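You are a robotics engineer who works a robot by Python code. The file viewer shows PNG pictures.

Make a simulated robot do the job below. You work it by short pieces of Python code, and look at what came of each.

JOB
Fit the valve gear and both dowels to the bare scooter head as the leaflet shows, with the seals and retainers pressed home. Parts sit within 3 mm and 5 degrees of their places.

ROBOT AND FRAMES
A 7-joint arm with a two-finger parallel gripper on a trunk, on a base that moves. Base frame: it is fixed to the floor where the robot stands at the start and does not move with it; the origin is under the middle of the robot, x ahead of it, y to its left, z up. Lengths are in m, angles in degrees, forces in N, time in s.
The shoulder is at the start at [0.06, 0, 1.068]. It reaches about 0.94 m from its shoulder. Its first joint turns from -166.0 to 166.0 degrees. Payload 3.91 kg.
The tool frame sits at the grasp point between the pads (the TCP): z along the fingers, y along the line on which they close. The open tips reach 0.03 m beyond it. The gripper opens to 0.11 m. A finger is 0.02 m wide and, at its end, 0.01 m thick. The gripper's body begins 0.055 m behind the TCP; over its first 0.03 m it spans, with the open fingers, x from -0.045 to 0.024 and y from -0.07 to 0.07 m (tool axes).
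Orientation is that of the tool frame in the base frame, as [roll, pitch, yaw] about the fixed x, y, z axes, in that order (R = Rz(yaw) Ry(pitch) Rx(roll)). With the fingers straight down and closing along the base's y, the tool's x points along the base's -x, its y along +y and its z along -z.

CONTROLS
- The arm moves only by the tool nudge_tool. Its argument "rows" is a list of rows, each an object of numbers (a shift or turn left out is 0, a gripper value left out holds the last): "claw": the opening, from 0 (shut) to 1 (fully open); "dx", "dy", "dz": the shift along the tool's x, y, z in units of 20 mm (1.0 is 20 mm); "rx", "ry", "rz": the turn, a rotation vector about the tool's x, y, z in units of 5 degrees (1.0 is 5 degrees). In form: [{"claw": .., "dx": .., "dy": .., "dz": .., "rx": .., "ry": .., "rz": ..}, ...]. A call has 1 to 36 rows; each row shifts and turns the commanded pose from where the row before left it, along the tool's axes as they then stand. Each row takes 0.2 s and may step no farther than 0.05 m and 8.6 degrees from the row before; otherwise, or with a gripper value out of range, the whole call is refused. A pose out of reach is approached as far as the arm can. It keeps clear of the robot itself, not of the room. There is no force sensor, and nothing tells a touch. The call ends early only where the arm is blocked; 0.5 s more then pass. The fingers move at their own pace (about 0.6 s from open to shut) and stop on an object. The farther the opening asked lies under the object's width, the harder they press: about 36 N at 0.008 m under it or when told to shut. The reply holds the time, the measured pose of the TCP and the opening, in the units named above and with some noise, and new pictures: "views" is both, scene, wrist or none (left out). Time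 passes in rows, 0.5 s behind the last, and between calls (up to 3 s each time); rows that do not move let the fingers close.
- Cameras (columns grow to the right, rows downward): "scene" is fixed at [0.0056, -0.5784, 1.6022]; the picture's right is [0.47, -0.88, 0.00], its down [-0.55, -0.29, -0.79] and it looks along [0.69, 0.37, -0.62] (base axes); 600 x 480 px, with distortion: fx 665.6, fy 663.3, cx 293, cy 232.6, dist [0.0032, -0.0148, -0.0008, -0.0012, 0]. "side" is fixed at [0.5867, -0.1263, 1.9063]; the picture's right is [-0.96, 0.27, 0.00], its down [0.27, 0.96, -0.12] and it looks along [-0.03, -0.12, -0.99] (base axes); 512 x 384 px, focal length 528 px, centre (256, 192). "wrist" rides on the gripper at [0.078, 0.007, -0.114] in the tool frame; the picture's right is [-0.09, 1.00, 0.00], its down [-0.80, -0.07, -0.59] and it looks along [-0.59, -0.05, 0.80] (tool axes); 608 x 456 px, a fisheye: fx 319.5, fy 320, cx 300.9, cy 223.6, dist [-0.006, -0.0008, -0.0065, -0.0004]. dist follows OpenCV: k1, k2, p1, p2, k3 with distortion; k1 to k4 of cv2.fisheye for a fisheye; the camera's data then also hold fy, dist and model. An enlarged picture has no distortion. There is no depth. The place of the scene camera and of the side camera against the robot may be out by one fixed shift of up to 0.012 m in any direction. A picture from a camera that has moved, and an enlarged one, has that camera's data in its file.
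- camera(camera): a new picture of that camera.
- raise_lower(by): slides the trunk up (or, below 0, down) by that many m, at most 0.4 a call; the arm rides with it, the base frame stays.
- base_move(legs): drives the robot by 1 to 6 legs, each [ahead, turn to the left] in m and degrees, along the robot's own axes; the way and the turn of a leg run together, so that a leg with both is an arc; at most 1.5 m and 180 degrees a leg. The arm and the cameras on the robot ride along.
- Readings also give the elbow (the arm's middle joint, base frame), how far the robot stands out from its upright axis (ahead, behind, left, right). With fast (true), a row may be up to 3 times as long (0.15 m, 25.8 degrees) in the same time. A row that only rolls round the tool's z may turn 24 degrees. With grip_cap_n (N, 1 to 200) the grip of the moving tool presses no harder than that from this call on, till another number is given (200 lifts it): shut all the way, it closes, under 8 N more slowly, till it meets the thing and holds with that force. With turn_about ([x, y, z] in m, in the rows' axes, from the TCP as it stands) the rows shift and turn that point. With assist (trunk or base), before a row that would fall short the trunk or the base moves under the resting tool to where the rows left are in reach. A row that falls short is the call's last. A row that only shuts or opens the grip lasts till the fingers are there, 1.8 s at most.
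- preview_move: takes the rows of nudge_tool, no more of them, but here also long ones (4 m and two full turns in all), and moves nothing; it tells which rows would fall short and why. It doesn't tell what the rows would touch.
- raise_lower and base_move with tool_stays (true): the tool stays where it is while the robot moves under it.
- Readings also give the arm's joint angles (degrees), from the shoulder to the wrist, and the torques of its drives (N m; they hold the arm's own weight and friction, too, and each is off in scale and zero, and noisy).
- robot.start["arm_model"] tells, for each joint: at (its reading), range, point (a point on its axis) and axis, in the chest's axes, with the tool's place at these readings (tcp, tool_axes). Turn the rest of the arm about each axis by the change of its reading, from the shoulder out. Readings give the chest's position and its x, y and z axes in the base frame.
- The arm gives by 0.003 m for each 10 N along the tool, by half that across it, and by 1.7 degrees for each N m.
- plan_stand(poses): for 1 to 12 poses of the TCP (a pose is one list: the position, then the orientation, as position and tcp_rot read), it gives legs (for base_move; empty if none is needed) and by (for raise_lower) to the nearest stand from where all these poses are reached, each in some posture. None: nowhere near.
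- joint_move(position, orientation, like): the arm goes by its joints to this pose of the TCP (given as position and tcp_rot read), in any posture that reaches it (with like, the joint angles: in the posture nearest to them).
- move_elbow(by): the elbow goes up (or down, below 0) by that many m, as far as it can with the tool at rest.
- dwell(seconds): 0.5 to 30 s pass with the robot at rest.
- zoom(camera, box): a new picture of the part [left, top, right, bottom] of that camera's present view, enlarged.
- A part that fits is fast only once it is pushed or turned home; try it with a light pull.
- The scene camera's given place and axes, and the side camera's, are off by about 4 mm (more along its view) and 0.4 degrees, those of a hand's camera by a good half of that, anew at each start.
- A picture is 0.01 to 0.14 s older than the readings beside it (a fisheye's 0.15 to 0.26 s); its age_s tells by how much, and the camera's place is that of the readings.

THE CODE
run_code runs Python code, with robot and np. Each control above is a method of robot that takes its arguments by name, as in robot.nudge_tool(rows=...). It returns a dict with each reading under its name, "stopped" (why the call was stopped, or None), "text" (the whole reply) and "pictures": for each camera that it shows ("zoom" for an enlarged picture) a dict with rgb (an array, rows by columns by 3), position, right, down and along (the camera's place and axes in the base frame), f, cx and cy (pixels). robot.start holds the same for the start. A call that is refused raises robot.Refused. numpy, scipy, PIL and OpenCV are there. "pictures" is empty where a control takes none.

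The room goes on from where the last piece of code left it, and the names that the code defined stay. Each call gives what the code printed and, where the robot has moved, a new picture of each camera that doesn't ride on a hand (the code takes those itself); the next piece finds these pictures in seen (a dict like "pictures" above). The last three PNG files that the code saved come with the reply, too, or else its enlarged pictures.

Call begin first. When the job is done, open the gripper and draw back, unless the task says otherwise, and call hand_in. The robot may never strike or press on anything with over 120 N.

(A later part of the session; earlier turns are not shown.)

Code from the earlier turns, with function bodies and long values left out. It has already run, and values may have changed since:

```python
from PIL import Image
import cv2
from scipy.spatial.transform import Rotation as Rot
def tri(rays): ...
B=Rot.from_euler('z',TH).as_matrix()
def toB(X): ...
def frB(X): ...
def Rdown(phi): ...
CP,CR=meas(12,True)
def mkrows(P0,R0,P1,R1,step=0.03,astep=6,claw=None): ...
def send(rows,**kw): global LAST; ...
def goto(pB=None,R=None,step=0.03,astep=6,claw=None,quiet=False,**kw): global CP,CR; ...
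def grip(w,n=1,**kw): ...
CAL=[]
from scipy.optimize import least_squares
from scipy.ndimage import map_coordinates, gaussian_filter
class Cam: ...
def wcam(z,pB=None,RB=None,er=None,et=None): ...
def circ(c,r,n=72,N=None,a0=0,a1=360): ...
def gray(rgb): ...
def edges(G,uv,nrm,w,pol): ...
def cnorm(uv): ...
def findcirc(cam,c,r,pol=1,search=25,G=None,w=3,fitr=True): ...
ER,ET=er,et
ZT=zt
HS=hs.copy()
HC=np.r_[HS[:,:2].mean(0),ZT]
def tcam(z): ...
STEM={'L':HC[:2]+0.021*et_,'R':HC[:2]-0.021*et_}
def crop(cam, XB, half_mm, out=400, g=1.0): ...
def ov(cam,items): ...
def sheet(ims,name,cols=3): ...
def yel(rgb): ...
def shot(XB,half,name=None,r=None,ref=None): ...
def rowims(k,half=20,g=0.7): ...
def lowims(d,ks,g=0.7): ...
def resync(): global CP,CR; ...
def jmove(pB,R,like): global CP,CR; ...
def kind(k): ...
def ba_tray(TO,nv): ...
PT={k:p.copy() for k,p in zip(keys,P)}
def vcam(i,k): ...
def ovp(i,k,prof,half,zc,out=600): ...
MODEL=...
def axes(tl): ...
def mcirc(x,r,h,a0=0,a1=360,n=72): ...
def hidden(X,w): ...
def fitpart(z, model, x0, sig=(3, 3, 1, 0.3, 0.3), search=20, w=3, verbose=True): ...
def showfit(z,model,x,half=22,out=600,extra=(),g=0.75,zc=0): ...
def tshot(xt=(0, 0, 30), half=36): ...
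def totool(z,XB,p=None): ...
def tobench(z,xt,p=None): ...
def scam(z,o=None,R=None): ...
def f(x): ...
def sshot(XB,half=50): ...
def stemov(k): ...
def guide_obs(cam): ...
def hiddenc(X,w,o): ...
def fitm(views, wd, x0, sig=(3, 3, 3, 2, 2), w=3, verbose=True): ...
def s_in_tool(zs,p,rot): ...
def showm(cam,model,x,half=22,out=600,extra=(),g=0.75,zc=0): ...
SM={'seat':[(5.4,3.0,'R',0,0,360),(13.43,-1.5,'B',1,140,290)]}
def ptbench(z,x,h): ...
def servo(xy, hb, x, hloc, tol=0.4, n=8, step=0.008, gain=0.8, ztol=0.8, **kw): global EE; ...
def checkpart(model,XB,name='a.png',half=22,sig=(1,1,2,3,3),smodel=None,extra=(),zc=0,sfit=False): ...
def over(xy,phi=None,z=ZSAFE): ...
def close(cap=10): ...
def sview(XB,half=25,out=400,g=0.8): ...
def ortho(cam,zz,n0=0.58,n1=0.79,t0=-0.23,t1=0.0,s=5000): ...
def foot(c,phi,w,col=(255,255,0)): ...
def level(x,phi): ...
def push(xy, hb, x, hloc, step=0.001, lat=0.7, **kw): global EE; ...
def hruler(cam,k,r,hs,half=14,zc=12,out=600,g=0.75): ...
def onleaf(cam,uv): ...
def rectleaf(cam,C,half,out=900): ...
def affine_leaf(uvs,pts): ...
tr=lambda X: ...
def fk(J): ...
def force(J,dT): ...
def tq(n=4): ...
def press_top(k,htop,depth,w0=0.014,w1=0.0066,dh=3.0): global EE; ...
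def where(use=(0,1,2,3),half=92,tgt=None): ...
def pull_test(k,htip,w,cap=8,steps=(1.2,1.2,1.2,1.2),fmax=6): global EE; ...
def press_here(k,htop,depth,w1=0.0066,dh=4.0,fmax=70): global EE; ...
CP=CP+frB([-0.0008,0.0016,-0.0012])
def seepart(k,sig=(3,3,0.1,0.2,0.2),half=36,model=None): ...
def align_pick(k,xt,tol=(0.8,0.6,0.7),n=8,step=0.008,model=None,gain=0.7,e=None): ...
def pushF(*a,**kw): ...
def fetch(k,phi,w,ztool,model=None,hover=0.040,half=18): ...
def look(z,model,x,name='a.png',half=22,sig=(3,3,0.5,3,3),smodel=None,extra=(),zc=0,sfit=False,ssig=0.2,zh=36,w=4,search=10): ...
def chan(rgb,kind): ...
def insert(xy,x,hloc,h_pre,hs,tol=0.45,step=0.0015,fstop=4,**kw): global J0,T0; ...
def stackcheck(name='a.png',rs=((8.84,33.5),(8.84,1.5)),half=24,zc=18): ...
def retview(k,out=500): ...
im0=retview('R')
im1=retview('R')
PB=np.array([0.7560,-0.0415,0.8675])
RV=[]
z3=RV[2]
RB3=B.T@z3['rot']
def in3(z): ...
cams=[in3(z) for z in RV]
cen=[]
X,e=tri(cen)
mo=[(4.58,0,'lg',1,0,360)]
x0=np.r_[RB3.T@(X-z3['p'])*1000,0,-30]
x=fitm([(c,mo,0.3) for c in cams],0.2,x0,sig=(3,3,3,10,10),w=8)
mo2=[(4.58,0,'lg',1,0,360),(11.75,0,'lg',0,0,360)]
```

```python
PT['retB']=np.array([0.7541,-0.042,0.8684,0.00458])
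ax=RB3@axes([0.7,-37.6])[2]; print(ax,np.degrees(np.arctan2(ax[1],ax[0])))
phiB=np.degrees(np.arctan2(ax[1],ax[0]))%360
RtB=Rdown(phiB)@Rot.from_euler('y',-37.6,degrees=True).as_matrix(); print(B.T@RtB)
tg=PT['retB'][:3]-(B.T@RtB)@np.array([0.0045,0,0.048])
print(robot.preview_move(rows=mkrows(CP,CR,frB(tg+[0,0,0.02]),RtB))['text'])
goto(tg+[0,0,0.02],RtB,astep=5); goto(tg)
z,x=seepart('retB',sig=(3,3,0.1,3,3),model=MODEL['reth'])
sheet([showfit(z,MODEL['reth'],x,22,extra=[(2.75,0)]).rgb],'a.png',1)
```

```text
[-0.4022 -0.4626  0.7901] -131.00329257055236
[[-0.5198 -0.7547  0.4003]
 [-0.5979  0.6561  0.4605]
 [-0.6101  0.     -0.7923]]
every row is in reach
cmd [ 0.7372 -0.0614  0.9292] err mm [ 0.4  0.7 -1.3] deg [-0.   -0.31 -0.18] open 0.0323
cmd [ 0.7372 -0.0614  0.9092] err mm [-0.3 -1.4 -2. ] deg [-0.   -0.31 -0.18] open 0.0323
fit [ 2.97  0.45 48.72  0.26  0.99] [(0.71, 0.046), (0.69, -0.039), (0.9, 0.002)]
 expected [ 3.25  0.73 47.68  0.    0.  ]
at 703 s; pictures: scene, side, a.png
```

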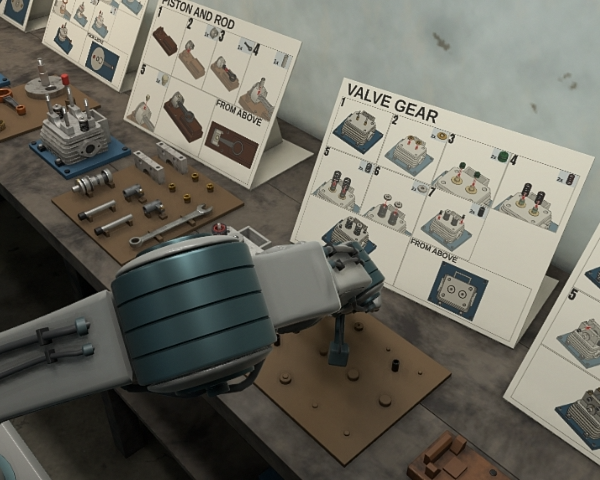

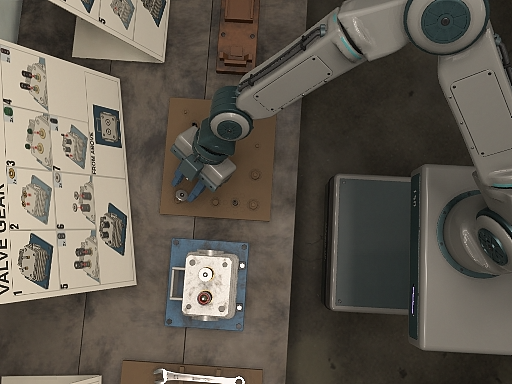

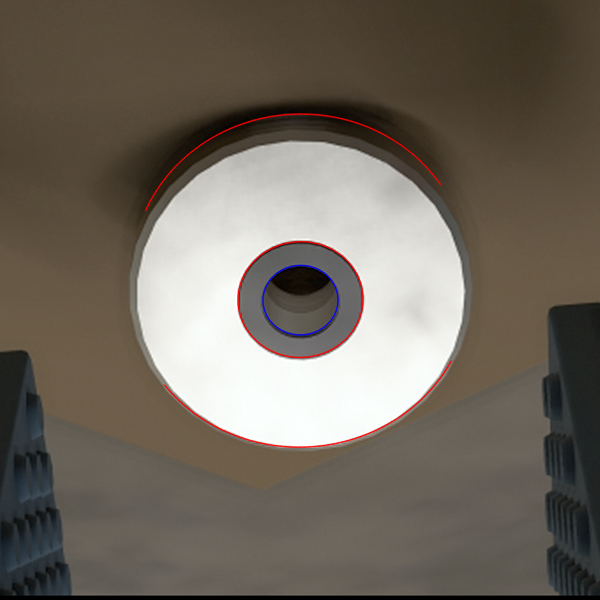

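```python
moB=[(4.6,0,'lg',1,0,360),(11.75,0,'g',-1,0,360)]
x,q=fitpart(z,moB,np.r_[totool(z,PT['retB']),0,0],(3,3,0.02,3,3),search=20)
x2,q=fitpart(z,moB,x,(3,3,5,3,3),search=0)
e=PT['retB'][:3]-(B.T@z['rot'])@x[:3]/1000-toB(CP); print(e*1000)
z,x=align_pick('retB',[4.5,0,33],model=moB,e=e,n=1)
e=PT['retB'][:3]-(B.T@z['rot'])@x[:3]/1000-toB(CP)
z,x=align_pick('retB',[4.5,0,25.2],model=moB,e=e,tol=(0.9,0.6,0.7),step=0.004)
x2,q=fitpart(z,moB,x,(3,3,5,3,3),search=0)
sheet([showfit(z,moB,x,22,extra=[(2.75,0)]).rgb],'a.png',1)
```

```text
fit [ 3.42  0.49 47.68  0.01 -2.03] [(0.97, -0.025), (0.79, 0.078)]
fit [ 4.19  0.55 45.93 -0.17 -0.18] [(0.99, -0.058), (1.0, 0.02)]
[-0.3417 -0.7632 -1.0033]
0 part in tool [ 5.6  -0.62 31.41 -0.02 -0.04] [(1.0, -0.053), (1.0, 0.022)] e [ 0.31  1.3  -1.34] read [-0.8  0.6 -1. ]
0 part in tool [ 4.36 -0.43 24.05 -0.02 -0.02] [(1.0, -0.056), (1.0, 0.02)] e [ 0.14  1.66 -1.98] read [-0.9  1.  -0.6]
1 part in tool [ 4.33 -0.5  24.2  -0.02 -0.01] [(1.0, -0.05), (1.0, 0.018)] e [-0.11  1.88 -2.33] read [-1.   1.2 -1. ]
2 part in tool [ 3.49  0.58 24.72 -0.02 -0.02] [(1.0, -0.058), (1.0, 0.02)] e [-0.12  0.58 -2.66] read [-0.2 -0.2 -2.3]
3 part in tool [ 4.94  0.62 24.77 -0.01 -0.02] [(1.0, -0.054), (1.0, 0.019)] e [ 0.63  0.49 -1.98] read [-0.8 -1.3 -1.8]
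4 part in tool [ 4.85 -0.31 24.72 -0.02 -0.01] [(1.0, -0.053), (1.0, 0.022)] e [ 0.43  1.   -1.59] read [-0.1 -0.  -0.8]
fit [ 4.87 -0.31 24.68 -0.11 -0.01] [(1.0, -0.054), (1.0, 0.019)]
at 709 s; pictures: scene, side, a.png
```

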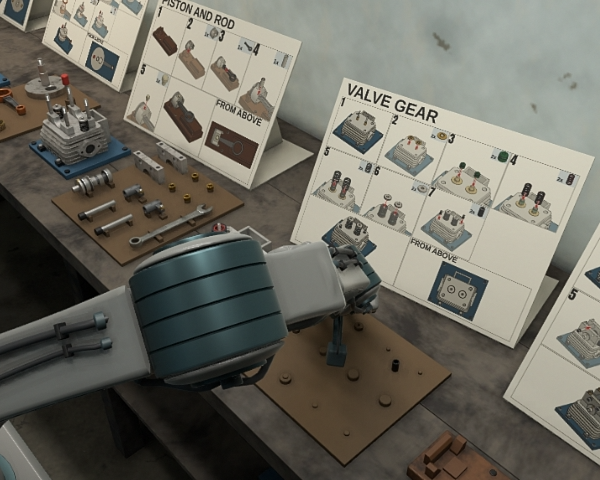

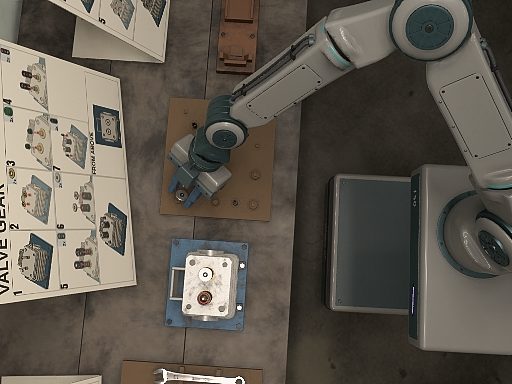

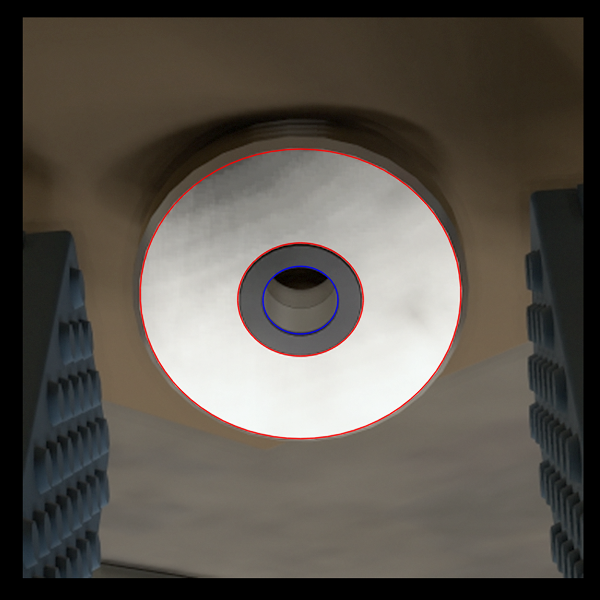

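```python
close(20)
goto(toB(CP)+[-0.002,-0.002,0.015],step=0.004,quiet=True)
zw=tshot(x); x1,q=fitpart(zw,moB,x,(3,3,0.3,3,3),search=15); im0=showfit(zw,moB,x1,22).rgb
goto(toB(CP)+[-0.02,0,0.07],quiet=True)
goto([0.69,-0.05,1.02],Rdown(phiB),astep=5)
r=goto([0.69,-0.03,1.02],Rdown(75),astep=8); print(r['joint angles'],r['elbow'])
zw=tshot(x); x2,q=fitpart(zw,MODEL['reth'],x1,(3,3,0.02,3,3),search=15); print(zw['open'])
sheet([im0,showfit(zw,MODEL['reth'],x2,22).rgb],'a.png',2)
```

```text
closed 0.0239 None
fit [ 4.57  0.04 24.63 -1.53 -0.26] [(1.0, -0.039), (0.86, 0.02)]
cmd [ 0.69 -0.05  1.02] err mm [-2.  -1.2 -0.8] deg [ 0.   0.  -0.1] open 0.0239
cmd [ 0.69 -0.03  1.02] err mm [ 0.3  1.  -0.2] deg [ 0.05  0.19 -0.  ] open 0.0239
[12.0, 26.2, 10.5, 98.8, -5.5, 55.6, 106.0] [0.349, -0.1572, 1.3935]
fit [ 4.47  0.03 24.64 -1.62  2.86] [(1.0, 0.012), (0.79, -0.007), (0.93, -0.037)]
0.0239
at 720 s; pictures: scene, side, a.png
```

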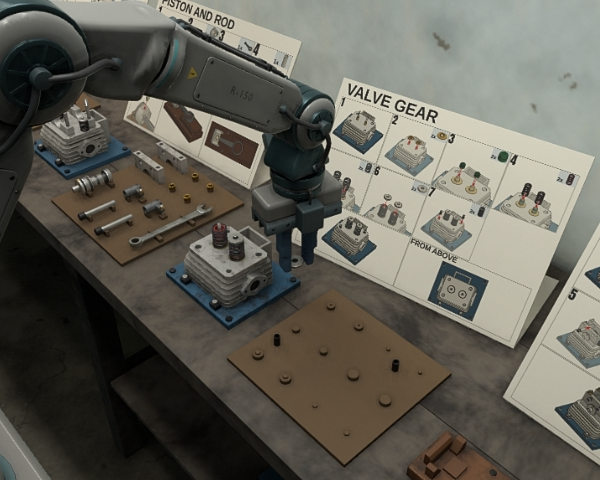

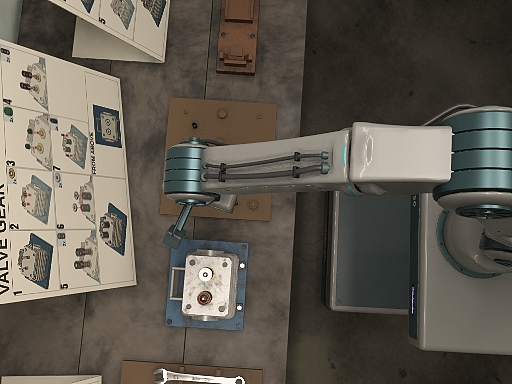

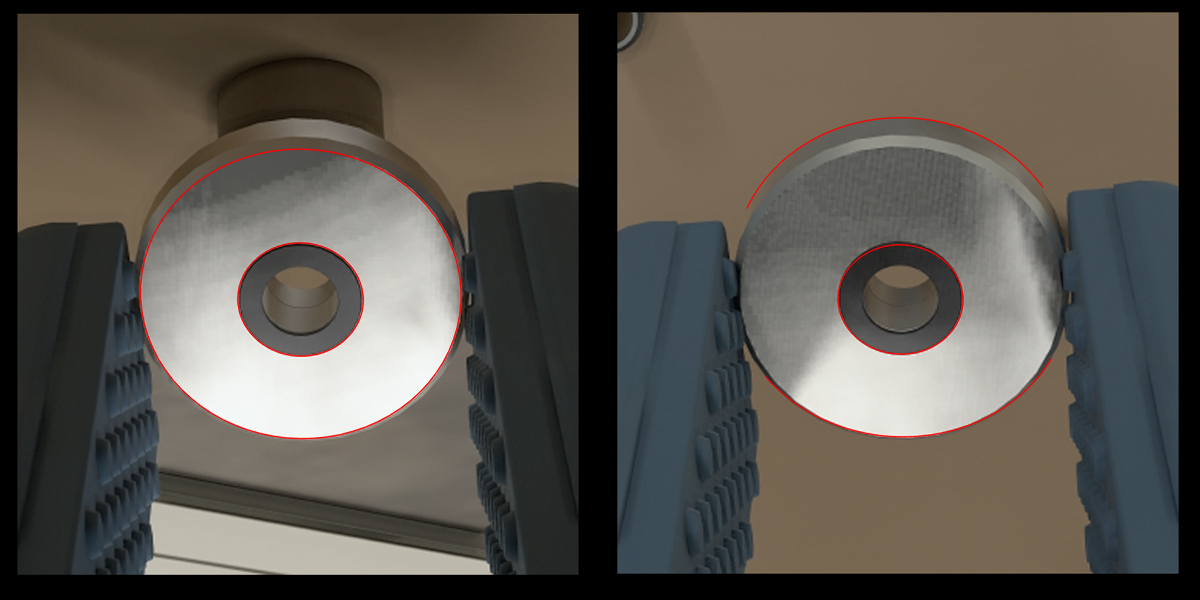

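```python
XH=np.array([4.5,0,24.6,-1.5,0.])
goto(np.r_[STEM['L']-0.0045*np.array([np.cos(np.radians(75)),np.sin(np.radians(75))]),1.02],quiet=True); EE=np.array([0,0.0003,-0.0005])
z,off=servo(STEM['L'],50,XH,-8,n=1,step=0.015)
x=look(z,MODEL['reth'],XH,half=18,smodel=SM['ret'],sfit=True,sig=(3,3,0.02,2,2),zc=3,extra=[(2.75,0)],w=6)
```

```text
h 50.7 off [-0.4  -1.22  0.74] e [-0.4  -0.98  0.34] holes 2 T [-19.24  -8.11]
fit [ 4.5   0.03 24.6  -2.96  2.23] [(1.0, 0.034), (0.86, -0.025), (0.99, -0.046)]
fit [ 4.2  -0.   25.31 -2.   -0.12] [(72, 1.0, 0.01), (72, 0.94, -0.03), (72, 0.99, -0.05), (72, 1.0, 0.03), (65, 0.4, -0.13), (43, 1.0, -0.03)]
at 724 s; pictures: scene, side, a.png
```

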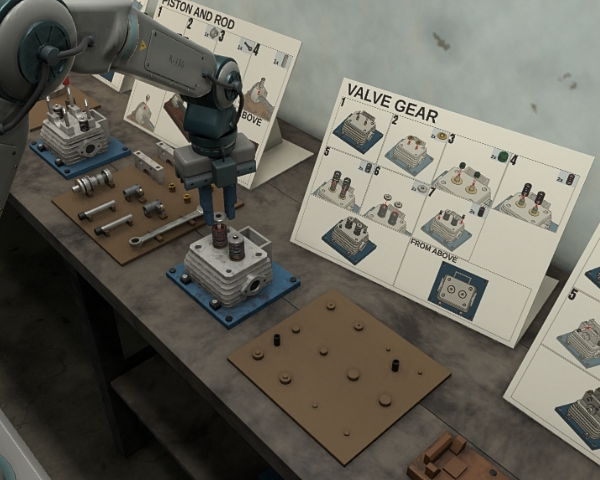

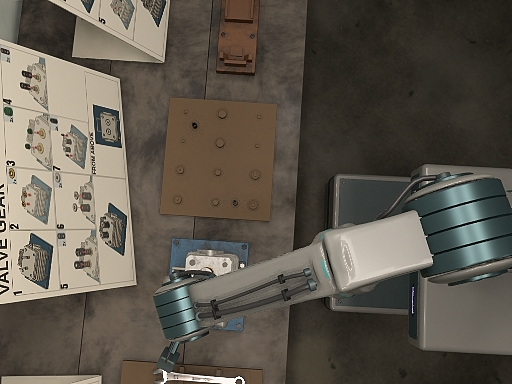

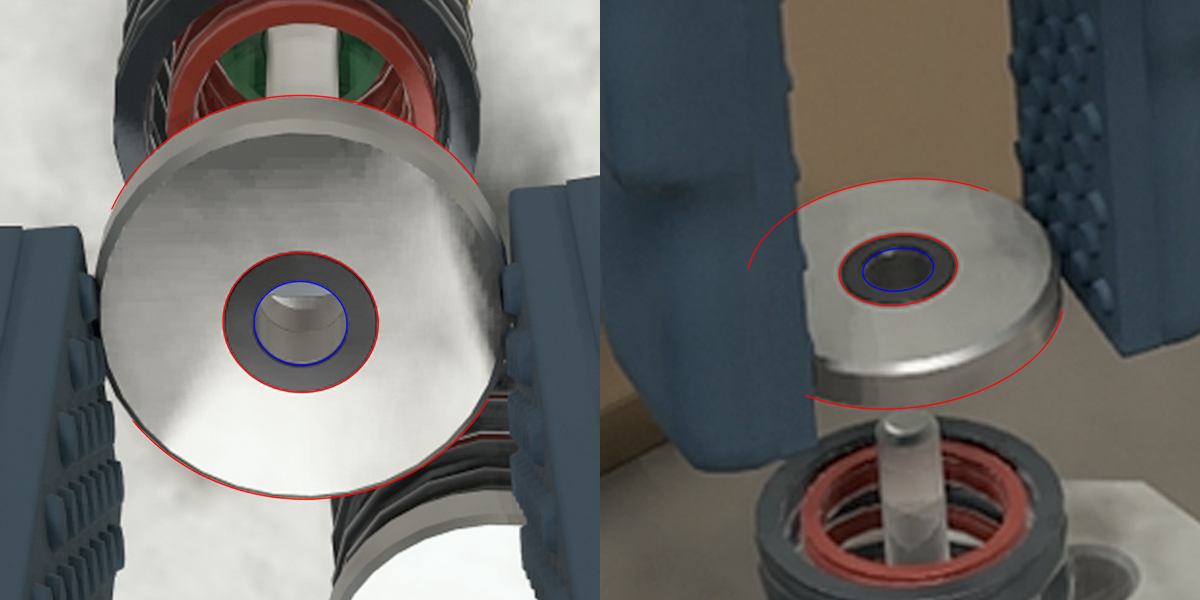

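```python
XH=x.copy(); XH[3]=-1.7; level(XH,75)
z,off,F=insert(STEM['L'],XH,-8,43.8,(40.3,37.5,34.5,31.9),step=0.001,fstop=2.5)
x=look(z,MODEL['reth'],XH,half=18,smodel=SM['ret'],sfit=True,sig=(3,3,0.02,2,2),zc=3,extra=[(2.75,0)],w=4)
```

```text
h 43.9 off [-0.37  0.    0.08] e [-0.69 -0.78  0.36] holes 2 T [-19.56  -7.84]
  aim 40.3 h 39.2 off [-0.19  0.1  -1.13] e [-0.75 -0.52 -0.91] holes 2 T [-19.55  -7.79  -0.02] open 0.0239
       F [ 0. -0.  0.]
  aim 37.5 h 36.5 off [ 0.12 -0.28 -1.02] e [-0.47 -0.7  -0.81] holes 2 T [-19.67  -7.91   0.01] open 0.0239
       F [ 0.   0.1 -0.3]
  aim 34.5 h 34.5 off [-0.38 -0.17 -0.  ] e [-0.75 -0.73  0.21] holes 2 T [-18.68  -6.39   0.55] open 0.0239
       F [2.1 1.7 1.4]
  aim 31.9 h 30.7 off [-0.37 -0.08 -1.17] e [-0.97 -0.66 -0.95] holes 2 T [-19.85  -7.69   0.03] open 0.0239
       F [ 0.3  0.2 -0.4]
fit [ 4.21  0.   25.31 -3.6   1.2 ] [(0.97, 0.048), (0.89, -0.021), (1.0, -0.017)]
fit [ 4.27  0.05 25.17 -1.79 -0.02] [(72, 1.0, 0.02), (72, 0.92, -0.03), (72, 1.0, -0.03), (72, 0.82, 0.01), (65, 0.97, -0.02), (41, 1.0, -0.0)]
at 733 s; pictures: scene, side, a.png
```

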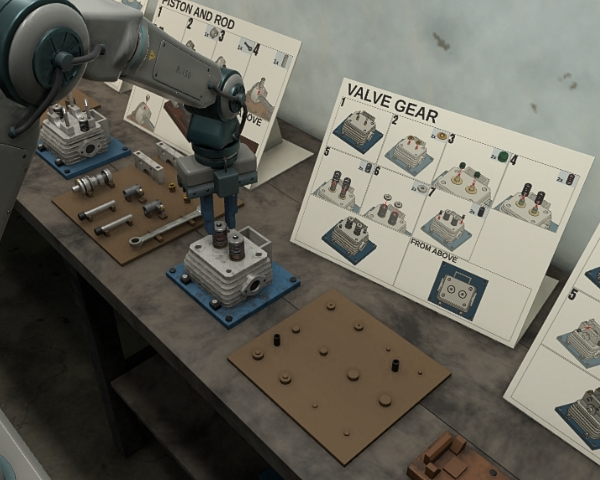

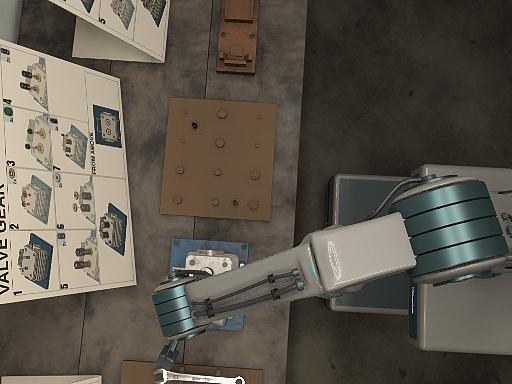

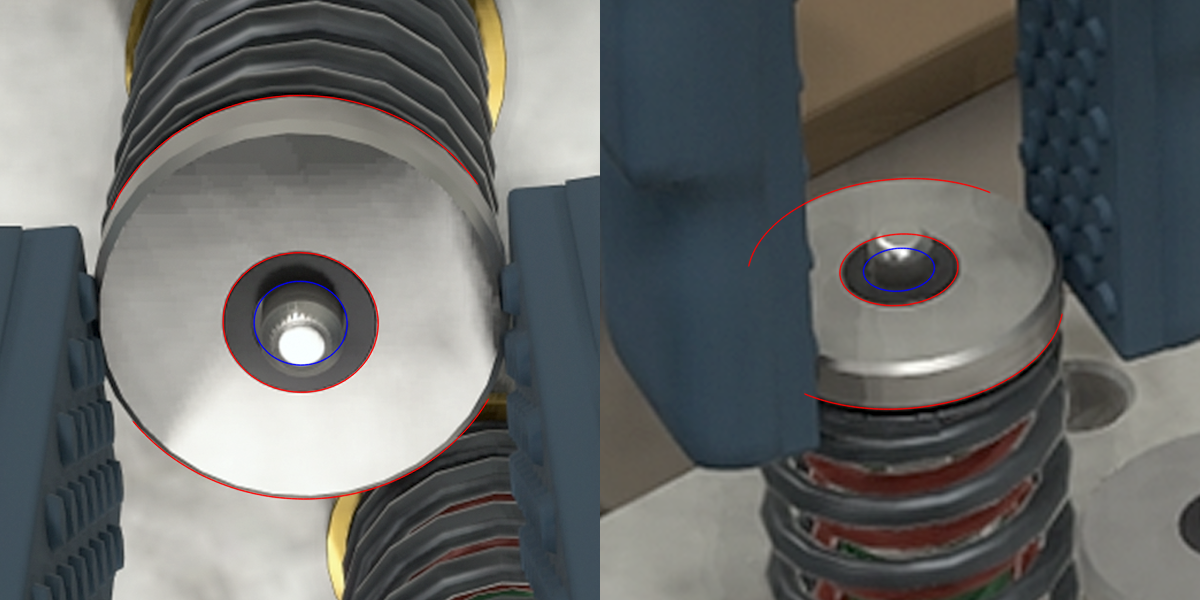

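```python
grip(0.032)
goto(toB(CP)+[0,0,0.012],step=0.004,quiet=True)
level(np.array([0,0,25.,0,0]),75)
im0=retview('L')
press_here('L',37.8,16,w1=0.010,dh=4)
goto(toB(CP)+[0,0,0.03],step=0.006,quiet=True); grip(0.032)
sheet([im0,retview('L'),retview('R')],'a.png',3)
```

```text
h 40.6 off [ 0.1  -0.67 -0.69] e [-0.67 -1.2  -0.4 ] holes 2 T [-18.93  -8.03]
  h 40.6 off [ 0.21 -0.52 -0.72] e [-0.32 -1.49 -1.04] holes 2 T [-19.5   -7.67]
  h 40.6 off [ 0.21 -0.54 -0.72] e [-0.05 -1.73 -1.55] holes 2 T [-19.26  -7.61]
  h 41.5 off [-0.54  0.27  0.19] e [-0.58 -1.11 -1.05] holes 2 T [-19.21  -7.92]
  h 41.5 off [-0.45  0.27  0.25] e [-0.92 -0.62 -0.6 ] holes 3 T [-19.39  -7.67]
  h 41.3 off [-0.41 -1.02 -0.05] e [-1.14 -1.52 -0.53] holes 2 T [-19.3   -7.76]
  over 4.0 tip [ 0.02 -0.33 37.84] holes 3 F [-0.3 -0.4  9. ] 0.0097 None
  over 8.0 tip [ 0.02 -0.31 37.78] holes 3 F [-0.9 -0.6 17.5] 0.0097 None
  over 12.0 tip [ 0.07 -0.34 37.87] holes 3 F [-1.4 -0.8 26.1] 0.0097 None
  over 16.0 tip [ 0.04 -0.3  37.8 ] holes 3 F [-2.  -1.2 32.4] 0.0097 None
  back [ 0.24 -1.68 42.2 ]
at 756 s; pictures: scene, side, a.png
```

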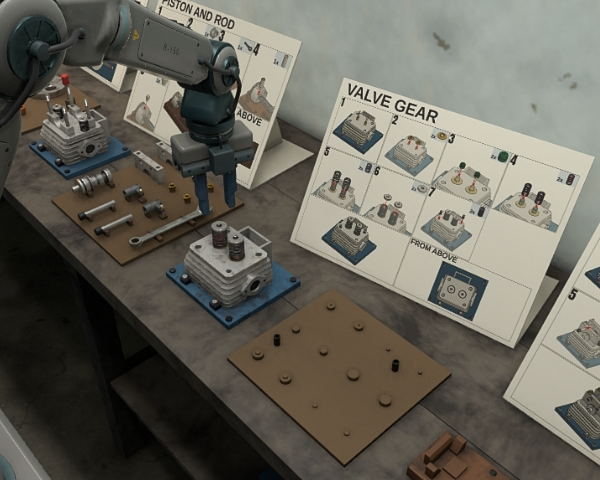

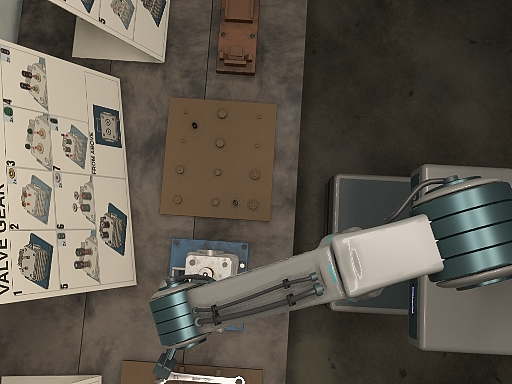

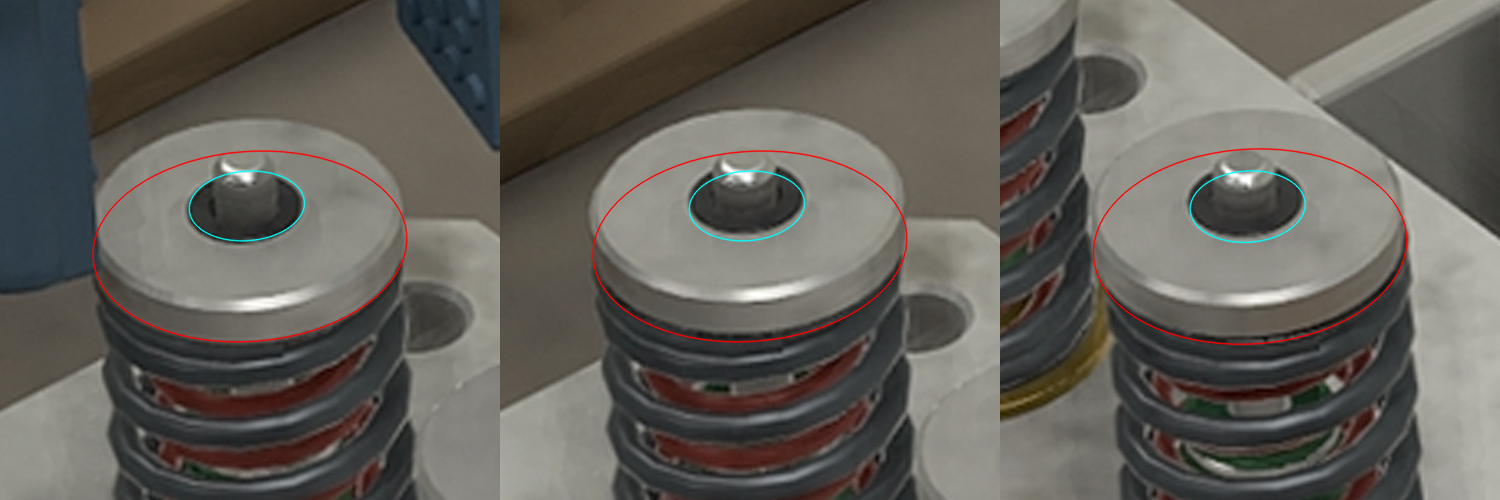

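```python
MODEL['dow']=[(3.52,0,'lg',1,0,360),(5.0,-0.8,'lg',1,110,250)]
z,x=fetch('dowA',147,0.018,22.3)
sheet([showfit(z,MODEL['dow'],x,15,extra=[(5,-17.2)],zc=8).rgb],'b.png',1)
```

```text
fit [ 0.9   2.18 38.71  0.03 -1.77] [(0.78, 0.105), (1.0, -0.013)]
 expected [ 0.95  1.66 38.74  0.    0.  ]
0 part in tool [-1.42 -1.08 23.39  0.04 -2.39] [(0.83, 0.14), (0.97, -0.011)] e [-0.87 -0.07  0.18] read [-0.1 -0.9  0.3]
1 part in tool [ 0.58  1.27 21.96  0.03 -2.16] [(0.92, 0.135), (0.99, -0.013)] e [-0.8  -1.48 -0.21] read [-2.1 -1.2 -0.3]
2 part in tool [-0.16 -1.08 22.88  0.04 -2.06] [(0.86, 0.137), (1.0, -0.012)] e [-0.1  -0.1   0.44] read [-0.4 -0.7  0.6]
3 part in tool [-0.33  0.92 22.26  0.02 -1.87] [(0.92, 0.136), (1.0, -0.017)] e [-0.83 -0.71  0.27] read [ 0.1 -1.4  0.4]
4 part in tool [ 0.19 -0.13 21.53  0.05 -1.3 ] [(0.9, 0.135), (0.99, -0.02)] e [-0.34 -0.55 -0.59] read [-0.3 -0.7 -0.8]
5 part in tool [-0.14  0.85 22.68  0.04 -1.48] [(0.86, 0.137), (1.0, -0.02)] e [-0.8  -1.07 -0.03] read [-0.7  0.2 -0. ]
6 part in tool [ 0.83 -0.46 22.43  0.06 -1.2 ] [(0.88, 0.136), (1.0, -0.02)] e [ 0.4  -0.87  0.11] read [ 0.8 -2.1  0.2]
7 part in tool [-0.79  0.72 22.4   0.03 -2.01] [(0.89, 0.136), (1.0, -0.014)] e [-0.77 -0.83  0.17] read [-1.   0.   0.3]
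at 770 s; pictures: scene, side, b.png
```

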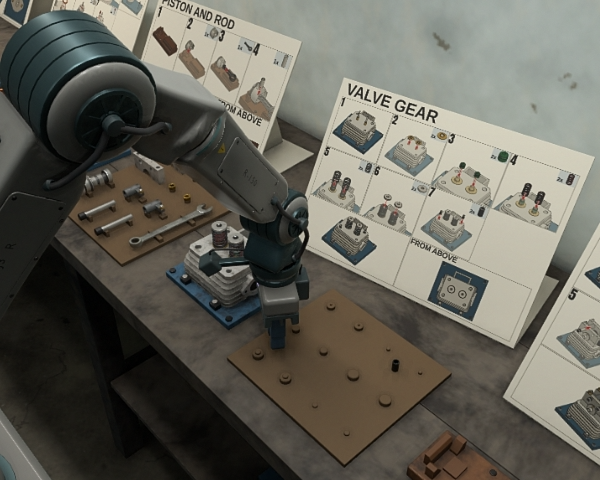

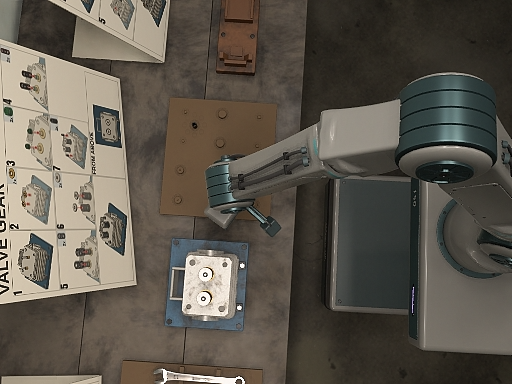

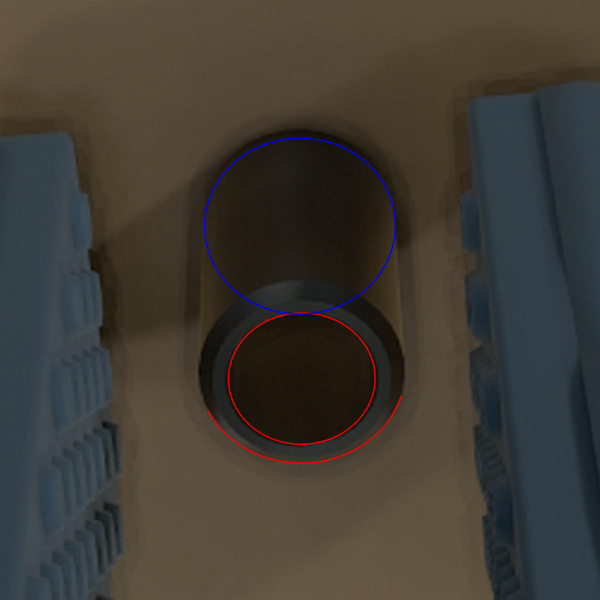

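```python
close(12)
goto(toB(CP)+[0,0,0.012],step=0.003,quiet=True)
XH=np.array([x[0],0,x[2],0,0.])
where_old=where
HUSE=[1,3]
def where(**kw):
    # one enlarged picture for each of the two narrow holes
    obs=[]; z0=None
    for j in HUSE:
        c0=np.r_[HS[j,:2],ZT]; z=tshot(((c0-toB(np.array(LAST['position'])))@(B.T@CR))*1000,38); z0=z0 or z
        cam=wcam(z,toB(z0['pos'])); where.ims[j]=z
        try: c,r,pts,q=findcirc(cam,c0,HS[j,2]+0.0001,search=int(0.0035*cam.f/0.19),w=3)
        except Exception as e: continue
        if q>0.6 and abs(r-HS[j,2])<0.00025: obs.append((z,j,pts))
        else: print('   hole',j,'rejected',round(q,2),round(r*1000,2))
    p0=toB(z0['pos'])
    def f(x):
        R=Rot.from_rotvec([0,0,np.radians(x[3])]).as_matrix()@B.T@z0['rot']
        return np.concatenate([(np.linalg.norm(wcam(z,p0+x[:3]/1000,R).onz(pts,ZT)[:,:2]-HS[j,:2],axis=1)-HS[j,2])*1000/0.1 for z,j,pts in obs]+[x/np.array([1,1,1,0.05])])
    s=least_squares(f,np.zeros(4),loss='soft_l1'); z0['p']=p0+s.x[:3]/1000; z0['n']=len(obs)
    z0['rot']=Rot.from_rotvec([0,0,np.radians(s.x[3])]).as_matrix()@z0['rot']; return z0
where.ims={}
over(HS[0,:2],147,z=1.02); EE=np.array([-0.0006,-0.0006,-0.0003])
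z,off=servo(HS[0,:2],12,XH,-18,n=1,step=0.012)
MODEL['dowh']=[(3.6,0,'lg',0,0,360),(5.0,-0.8,'lg',1,120,240),(5.0,-17.2,'lg',1,-70,70)]
SM['dow']=[(5.0,-17.2,'lg',1,10,170)]
x=look(z,MODEL['dowh'],XH,half=16,smodel=SM['dow'],sig=(3,3,0.02,2,2),zc=12,w=6)
sheet([cv2.resize(where.ims[j]['rgb'],(400,400)) for j in HUSE],'b.png',2)
```

```text
closed 0.0094 None
   hole 1 rejected 0.44 4.83
  h 11.3 off [-0.05  0.6  -0.72] e [-0.53  0.12 -0.96] holes 1 T [-18.46  -7.25]
fit [-0.98  0.11 22.39  0.48 -0.11] [(0.97, -0.006), (1.0, 0.025), (1.0, 0.006)]
at 778 s; pictures: scene, side, a.png, b.png
```

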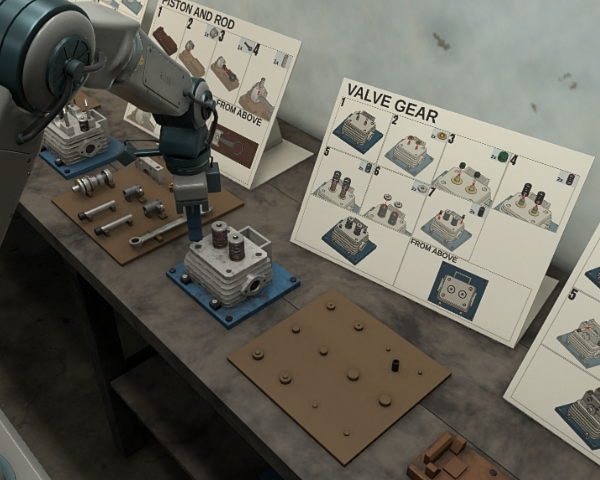

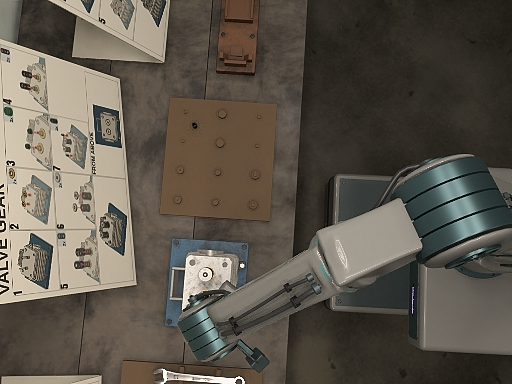

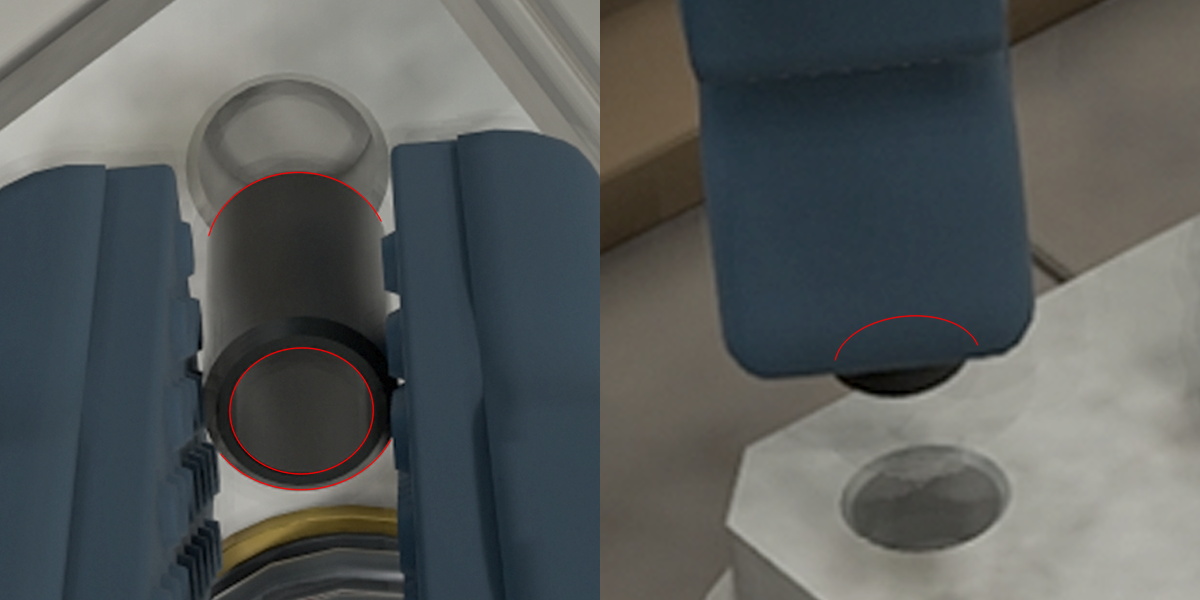

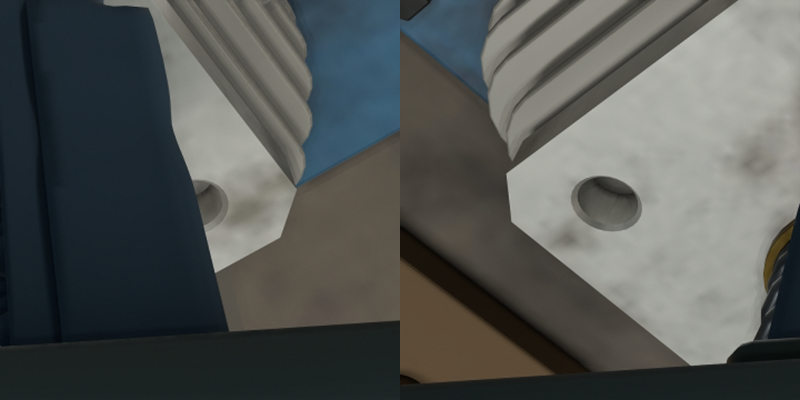

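```python
et2=np.array([0.0043,1.0]); en2=np.array([1.0,-0.0043])
# edges: outward normal, offset from the hole pattern's centre, half length
ED=[[-en2,0.040,0.040],[en2,0.040,0.040],[et2,0.05,0.030],[-et2,0.05,0.030]]
def edge_pts(cam,ed,w,G,n=40,mask=None):
    nr,d,hl=ed; tv=np.array([-nr[1],nr[0]]); P=np.c_[HC[:2]+nr*d+np.linspace(-hl,hl,n)[:,None]*tv,np.full(n,ZT)]
    uv=cam.pr(P); t=uv[-1]-uv[0]; nn=np.array([t[1],-t[0]]); nn/=np.linalg.norm(nn)
    if nn@(cam.pr(P[0]+np.r_[nr,0]*0.001)[0]-uv[0])<0: nn=-nn
    ok=(uv[:,0]>w)&(uv[:,1]>w)&(uv[:,0]<G.shape[1]-w)&(uv[:,1]<G.shape[0]-w)
    if mask is not None: ok&=mask(P)
    if ok.sum()==0: return np.zeros((0,2))
    pts,st=edges(G,uv[ok],np.tile(nn,(ok.sum(),1)),w,-1); return pts[st>3]
for ed in ED:
    for w in (14,3):
        v=[]
        for z_ in CAL:
            cam=wcam(z_,z_['p']); pts=edge_pts(cam,ed,w,gaussian_filter(gray(cam.rgb),0.7))
            if len(pts)>10: v.append(np.median((cam.onz(pts,ZT)[:,:2]-HC[:2])@ed[0]))
        ed[1]=np.median(v)
    print(np.round(np.array(v)*1000,2),ed[1])
```

```text
[42.01 42.01 42.02 42.05 42.02 42.02 42.01 42.02 42.02 42.01 42.04 42.04 42.03 41.99 42.03 42.   42.02 41.99 41.99] 0.04201611553021102
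[42.02 42.03 42.03 42.07 42.03 42.02 42.02 42.03 42.03 42.02 42.03 42.   41.99 42.03 42.01 42.02 42.05 42.04 42.  ] 0.042025161863039895
[53.02 53.01 53.02 53.02 53.02 53.02 53.01 53.03 53.02 53.02 53.   52.96 53.01 53.06 52.98 53.02 53.02 53.02 53.02] 0.0530181145748696
[53.   53.   52.99 52.99 53.   53.   53.01 53.   52.99 52.99 52.99 53.   53.02 53.   53.07 53.02 53.   53.02 53.03] 0.053001839680460267
at 778 s; pictures: none, as the robot has not moved
```

```python
def stack_hidden(P,o):
    s=np.linspace(0,0.6,150)[None,:,None]; Q=P[:,None,:]*(1-s)+o*s; h=np.zeros(len(P),bool)
    for k in 'LR': h|=((np.linalg.norm(Q[...,:2]-STEM[k],axis=2)<0.0155)&(Q[...,2]<ZT+0.045)).any(1)
    return h
def where(half=130,**kw):
    z=tshot(((np.r_[HC[:2],ZT]*0.5+np.r_[toB(CP)[:2],ZT]*0.5-toB(np.array(LAST['position'])))@(B.T@CR))*1000,half)
    p0=toB(z['pos']); R0=B.T@z['rot']; G=gaussian_filter(gray(z['rgb']),0.7); x=np.zeros(4)
    def mk(x): R=Rot.from_rotvec([0,0,np.radians(x[3])]).as_matrix()@R0; return wcam(z,p0+x[:3]/1000,R),R
    for w in (10,4,2):
        cam,R=mk(x)
        def mask(P):
            Xt=(P-(p0+x[:3]/1000))@R; d=Xt-ET; s=np.linspace(0,1,200)[None,:,None]; Q=ET+d[:,None,:]*s
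            fing=((np.abs(Q[...,0])<0.014)&(Q[...,2]<0.045)&(np.abs(Q[...,1])<z['open']/2+np.where(Q[...,2]>0.006,0.014,0.02))).any(1)
            body=np.degrees(np.arctan2(-d[:,0],d[:,2]))>41.5
            return ~(fing|body|stack_hidden(P,cam.o))
        E=[(ed,edge_pts(cam,ed,w,G,mask=mask)) for ed in ED]; E=[e for e in E if len(e[1])>2]
        Hh=[]
        if w<10:
            for j in range(4):
                if j in where.skip: continue
                P=circ(np.r_[HS[j,:2],ZT],HS[j,2]+0.0001); uv=cam.pr(P); ok=mask(P)
                if ok.sum()>20:
                    pts,st=edges(G,uv[ok],cnorm(uv)[ok],min(w,2.5),1); Hh.append((j,pts[st>2]))
        def f(x):
            cam,_=mk(x)
            return np.concatenate([((cam.onz(p,ZT)[:,:2]-HC[:2])@ed[0]-ed[1])*1000/0.08 for ed,p in E]+[(np.linalg.norm(cam.onz(p,ZT)[:,:2]-HS[j,:2],axis=1)-HS[j,2])*1000/0.15 for j,p in Hh if len(p)]+[x/np.array([1,1,1,0.07])])
        s=least_squares(f,x,loss='cauchy'); x=s.x
    cam,R=mk(x); z['p']=p0+x[:3]/1000; z['rot']=B@R; z['n']=([len(p) for _,p in E],[(j,len(p)) for j,p in Hh],round(float(np.mean(np.abs(s.fun)<1)),2),np.round(np.sqrt(np.diag(np.linalg.pinv(s.jac.T@s.jac)))[:3],2).tolist())
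    im=z['rgb'].copy()
    for _,p in E+Hh:
        for u in p: cv2.circle(im,(int(round(u[0])),int(round(u[1]))),1,(255,0,0),-1)
    where.im=im
    return z
where.skip=[]
z=where(); print((z['p']-toB(CP))*1000,z['n']); Image.fromarray(where.im).save('b.png')
SM['dow']=[(5.0,-17.2,'lg',1,190,350)]
x=look(z,MODEL['dowh'],x,half=16,smodel=SM['dow'],sfit=True,sig=(3,3,0.02,2,2),zc=12,w=6)
print((ptbench(z,x,-18)-np.r_[HS[0,:2],ZT])*1000)
```

```text
[-0.87    0.6345 -0.2487] ([28, 15], [(3, 72)], 0.97, [0.1, 0.25, 0.31])
fit [-0.99  0.11 22.39  0.48 -0.1 ] [(0.96, -0.009), (1.0, 0.024), (1.0, 0.007)]
fit [-1.04  0.11 22.49  0.48 -0.06] [(72, 0.97, -0.0), (68, 1.0, 0.03), (66, 1.0, 0.01), (34, 1.0, -0.01)]
[-0.2463  0.9731 11.8992]
at 779 s; pictures: scene, side, b.png, a.png
```

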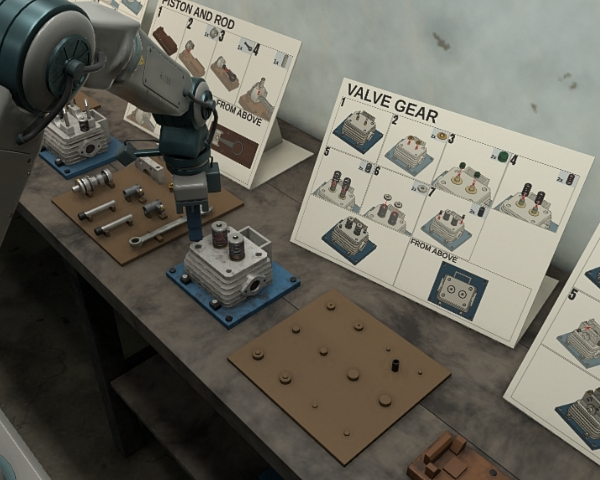

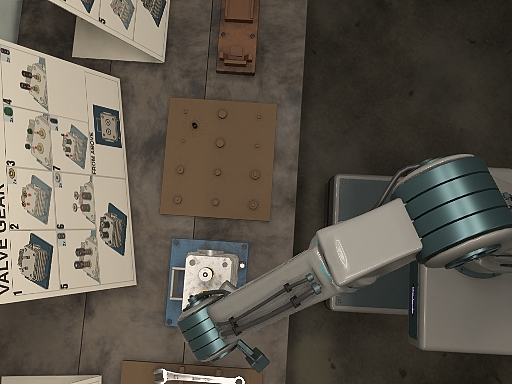

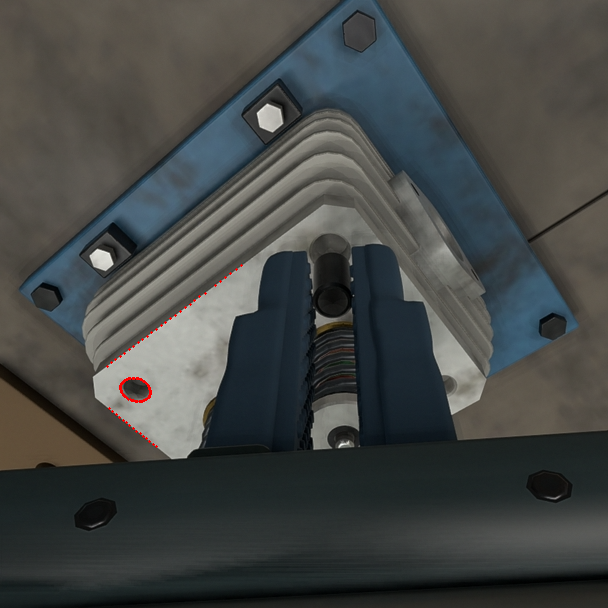

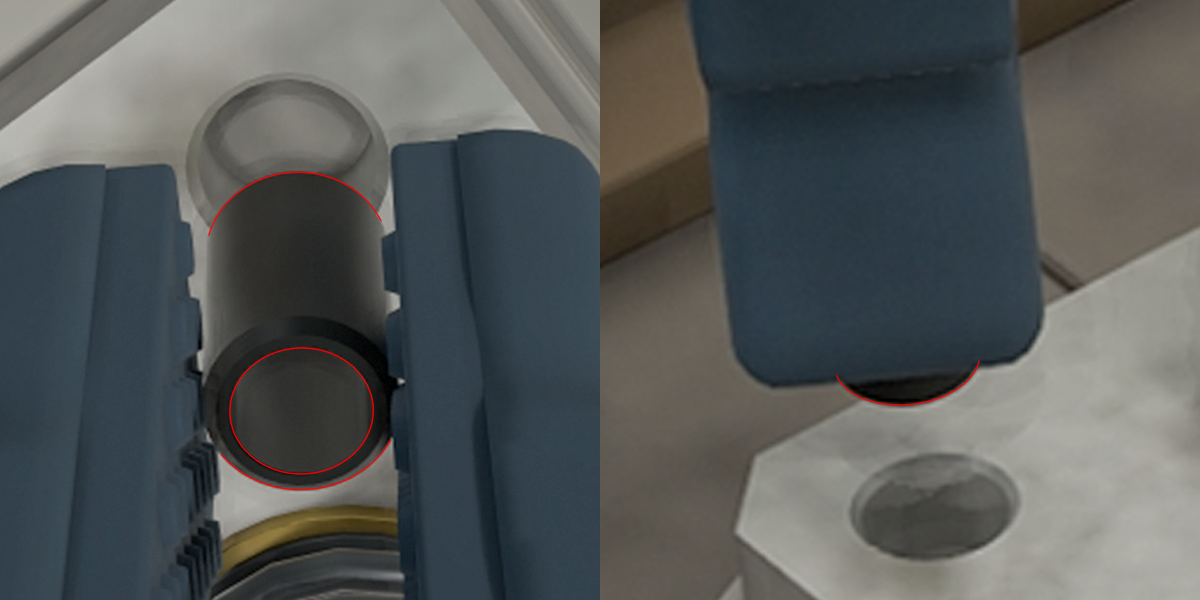

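```python
import inspect
XH=x.copy()
def where(half=120,**kw):
    z=tshot(((np.r_[HC[:2],ZT]*0.4+np.r_[toB(CP)[:2],ZT]*0.6-toB(np.array(LAST['position'])))@(B.T@CR))*1000,half)
    p0=toB(z['pos']); R0=B.T@z['rot']; G=gaussian_filter(gray(z['rgb']),0.7); x=np.zeros(4)
    def mk(x): R=Rot.from_rotvec([0,0,np.radians(x[3])]).as_matrix()@R0; return wcam(z,p0+x[:3]/1000,R),R
    for w in (10,4,2):
        cam,R=mk(x); mg=0.003 if w==10 else 0.001
        def mask(P):
            Xt=(P-(p0+x[:3]/1000))@R; d=Xt-ET; s=np.linspace(0,1,300)[None,:,None]; Q=ET+d[:,None,:]*s
            fing=((np.abs(Q[...,0])<0.01+mg)&(Q[...,2]<0.03+mg)&(np.abs(Q[...,1])<z['open']/2+mg+np.where(Q[...,2]>0.004,0.011,0.018))).any(1)
            part=((np.hypot(Q[...,0],Q[...,1])<0.0075+mg)&(Q[...,2]<0.042)&(Q[...,2]>0.02)).any(1)
            body=np.degrees(np.arctan2(-d[:,0],d[:,2]))>41.5
            return ~(fing|part|body|stack_hidden(P,cam.o))
        E=[(ed,edge_pts(cam,ed,w,G,mask=mask)) for ed in ED]; E=[e for e in E if len(e[1])>2]
        Hh=[]
        if w<10:
            for j in (1,3):
                P=circ(np.r_[HS[j,:2],ZT],HS[j,2]+0.0001); uv=cam.pr(P); ok=mask(P)
                if ok.sum()>20:
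                    pts,st=edges(G,uv[ok],cnorm(uv)[ok],min(w,2.5),1); Hh.append((j,pts[st>2]))
        def f(x):
            cam,_=mk(x)
            return np.concatenate([((cam.onz(p,ZT)[:,:2]-HC[:2])@ed[0]-ed[1])*1000/0.08 for ed,p in E]+[(np.linalg.norm(cam.onz(p,ZT)[:,:2]-HS[j,:2],axis=1)-HS[j,2])*1000/0.15 for j,p in Hh if len(p)]+[x/np.array([1,1,1,0.07])])
        s=least_squares(f,x,loss='cauchy'); x=s.x
    cam,R=mk(x); z['p']=p0+x[:3]/1000; z['rot']=B@R; z['n']=([len(p) for _,p in E],[(j,len(p)) for j,p in Hh],round(float(np.mean(np.abs(s.fun)<1)),2))
    im=z['rgb'].copy()
    for _,p in E+Hh:
        for u in p: cv2.circle(im,(int(round(u[0])),int(round(u[1]))),1,(255,0,0),-1)
    where.im=im
    return z
z=where(); print((z['p']-toB(CP))*1000,z['n']); Image.fromarray(where.im).save('b.png')
XH=look(z,MODEL['dowh'],XH,half=16,smodel=SM['dow'],sfit=True,sig=(3,3,0.02,2,2),zc=12,w=6)
EE=z['p']-toB(CP)
z,off,F=insert(HS[0,:2],XH,-18,2.0,(-1.8,-5,-7.6),step=0.001,fstop=2.5)
x=look(z,MODEL['dowh'][:2],XH,half=16,smodel=SM['dow'],sig=(3,3,0.02,0.5,0.5),zc=12)
```

```text
[-0.8017  0.4472 -0.5183] ([39, 16, 15], [(3, 72)], 0.97)
fit [-1.04  0.1  22.49  0.47 -0.06] [(0.97, -0.002), (1.0, 0.028), (1.0, 0.009)]
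fit [-0.83  0.12 22.14  0.47 -0.23] [(72, 0.99, -0.01), (68, 1.0, 0.02), (66, 1.0, 0.01), (28, 1.0, -0.0)]
  h 2.3 off [0.3  0.06 0.33] e [-0.34  0.42 -0.09] holes ([36, 11, 10], [(3, 72)], 0.96) T [-18.8   -7.06]
  aim -1.8 h -1.2 off [-0.01 -0.55  0.65] e [-0.29 -0.21  0.59] holes ([33, 13, 7], [(3, 72)], 0.99) T [-17.6   -6.21   0.18] open 0.0095
       F [0.4 1.  1.9]
  aim -5.0 h -4.6 off [-0.47 -0.13  0.37] e [-0.69 -0.3   0.32] holes ([30, 10, 4], [(3, 72)], 0.99) T [-17.8   -6.01   0.51] open 0.0094
       F [1.4 1.8 1. ]
  aim -7.6 h -7.3 off [-0.21 -0.31  0.34] e [-0.77 -0.55  0.29] holes ([28, 11, 3], [(3, 72)], 1.0) T [-18.07  -6.13   0.49] open 0.0094
       F [0.9 2.5 0.8]
fit [-0.86  0.05 22.14  0.15 -0.44] [(0.96, 0.009), (1.0, 0.005)]
at 788 s; pictures: scene, side, b.png, a.png
```

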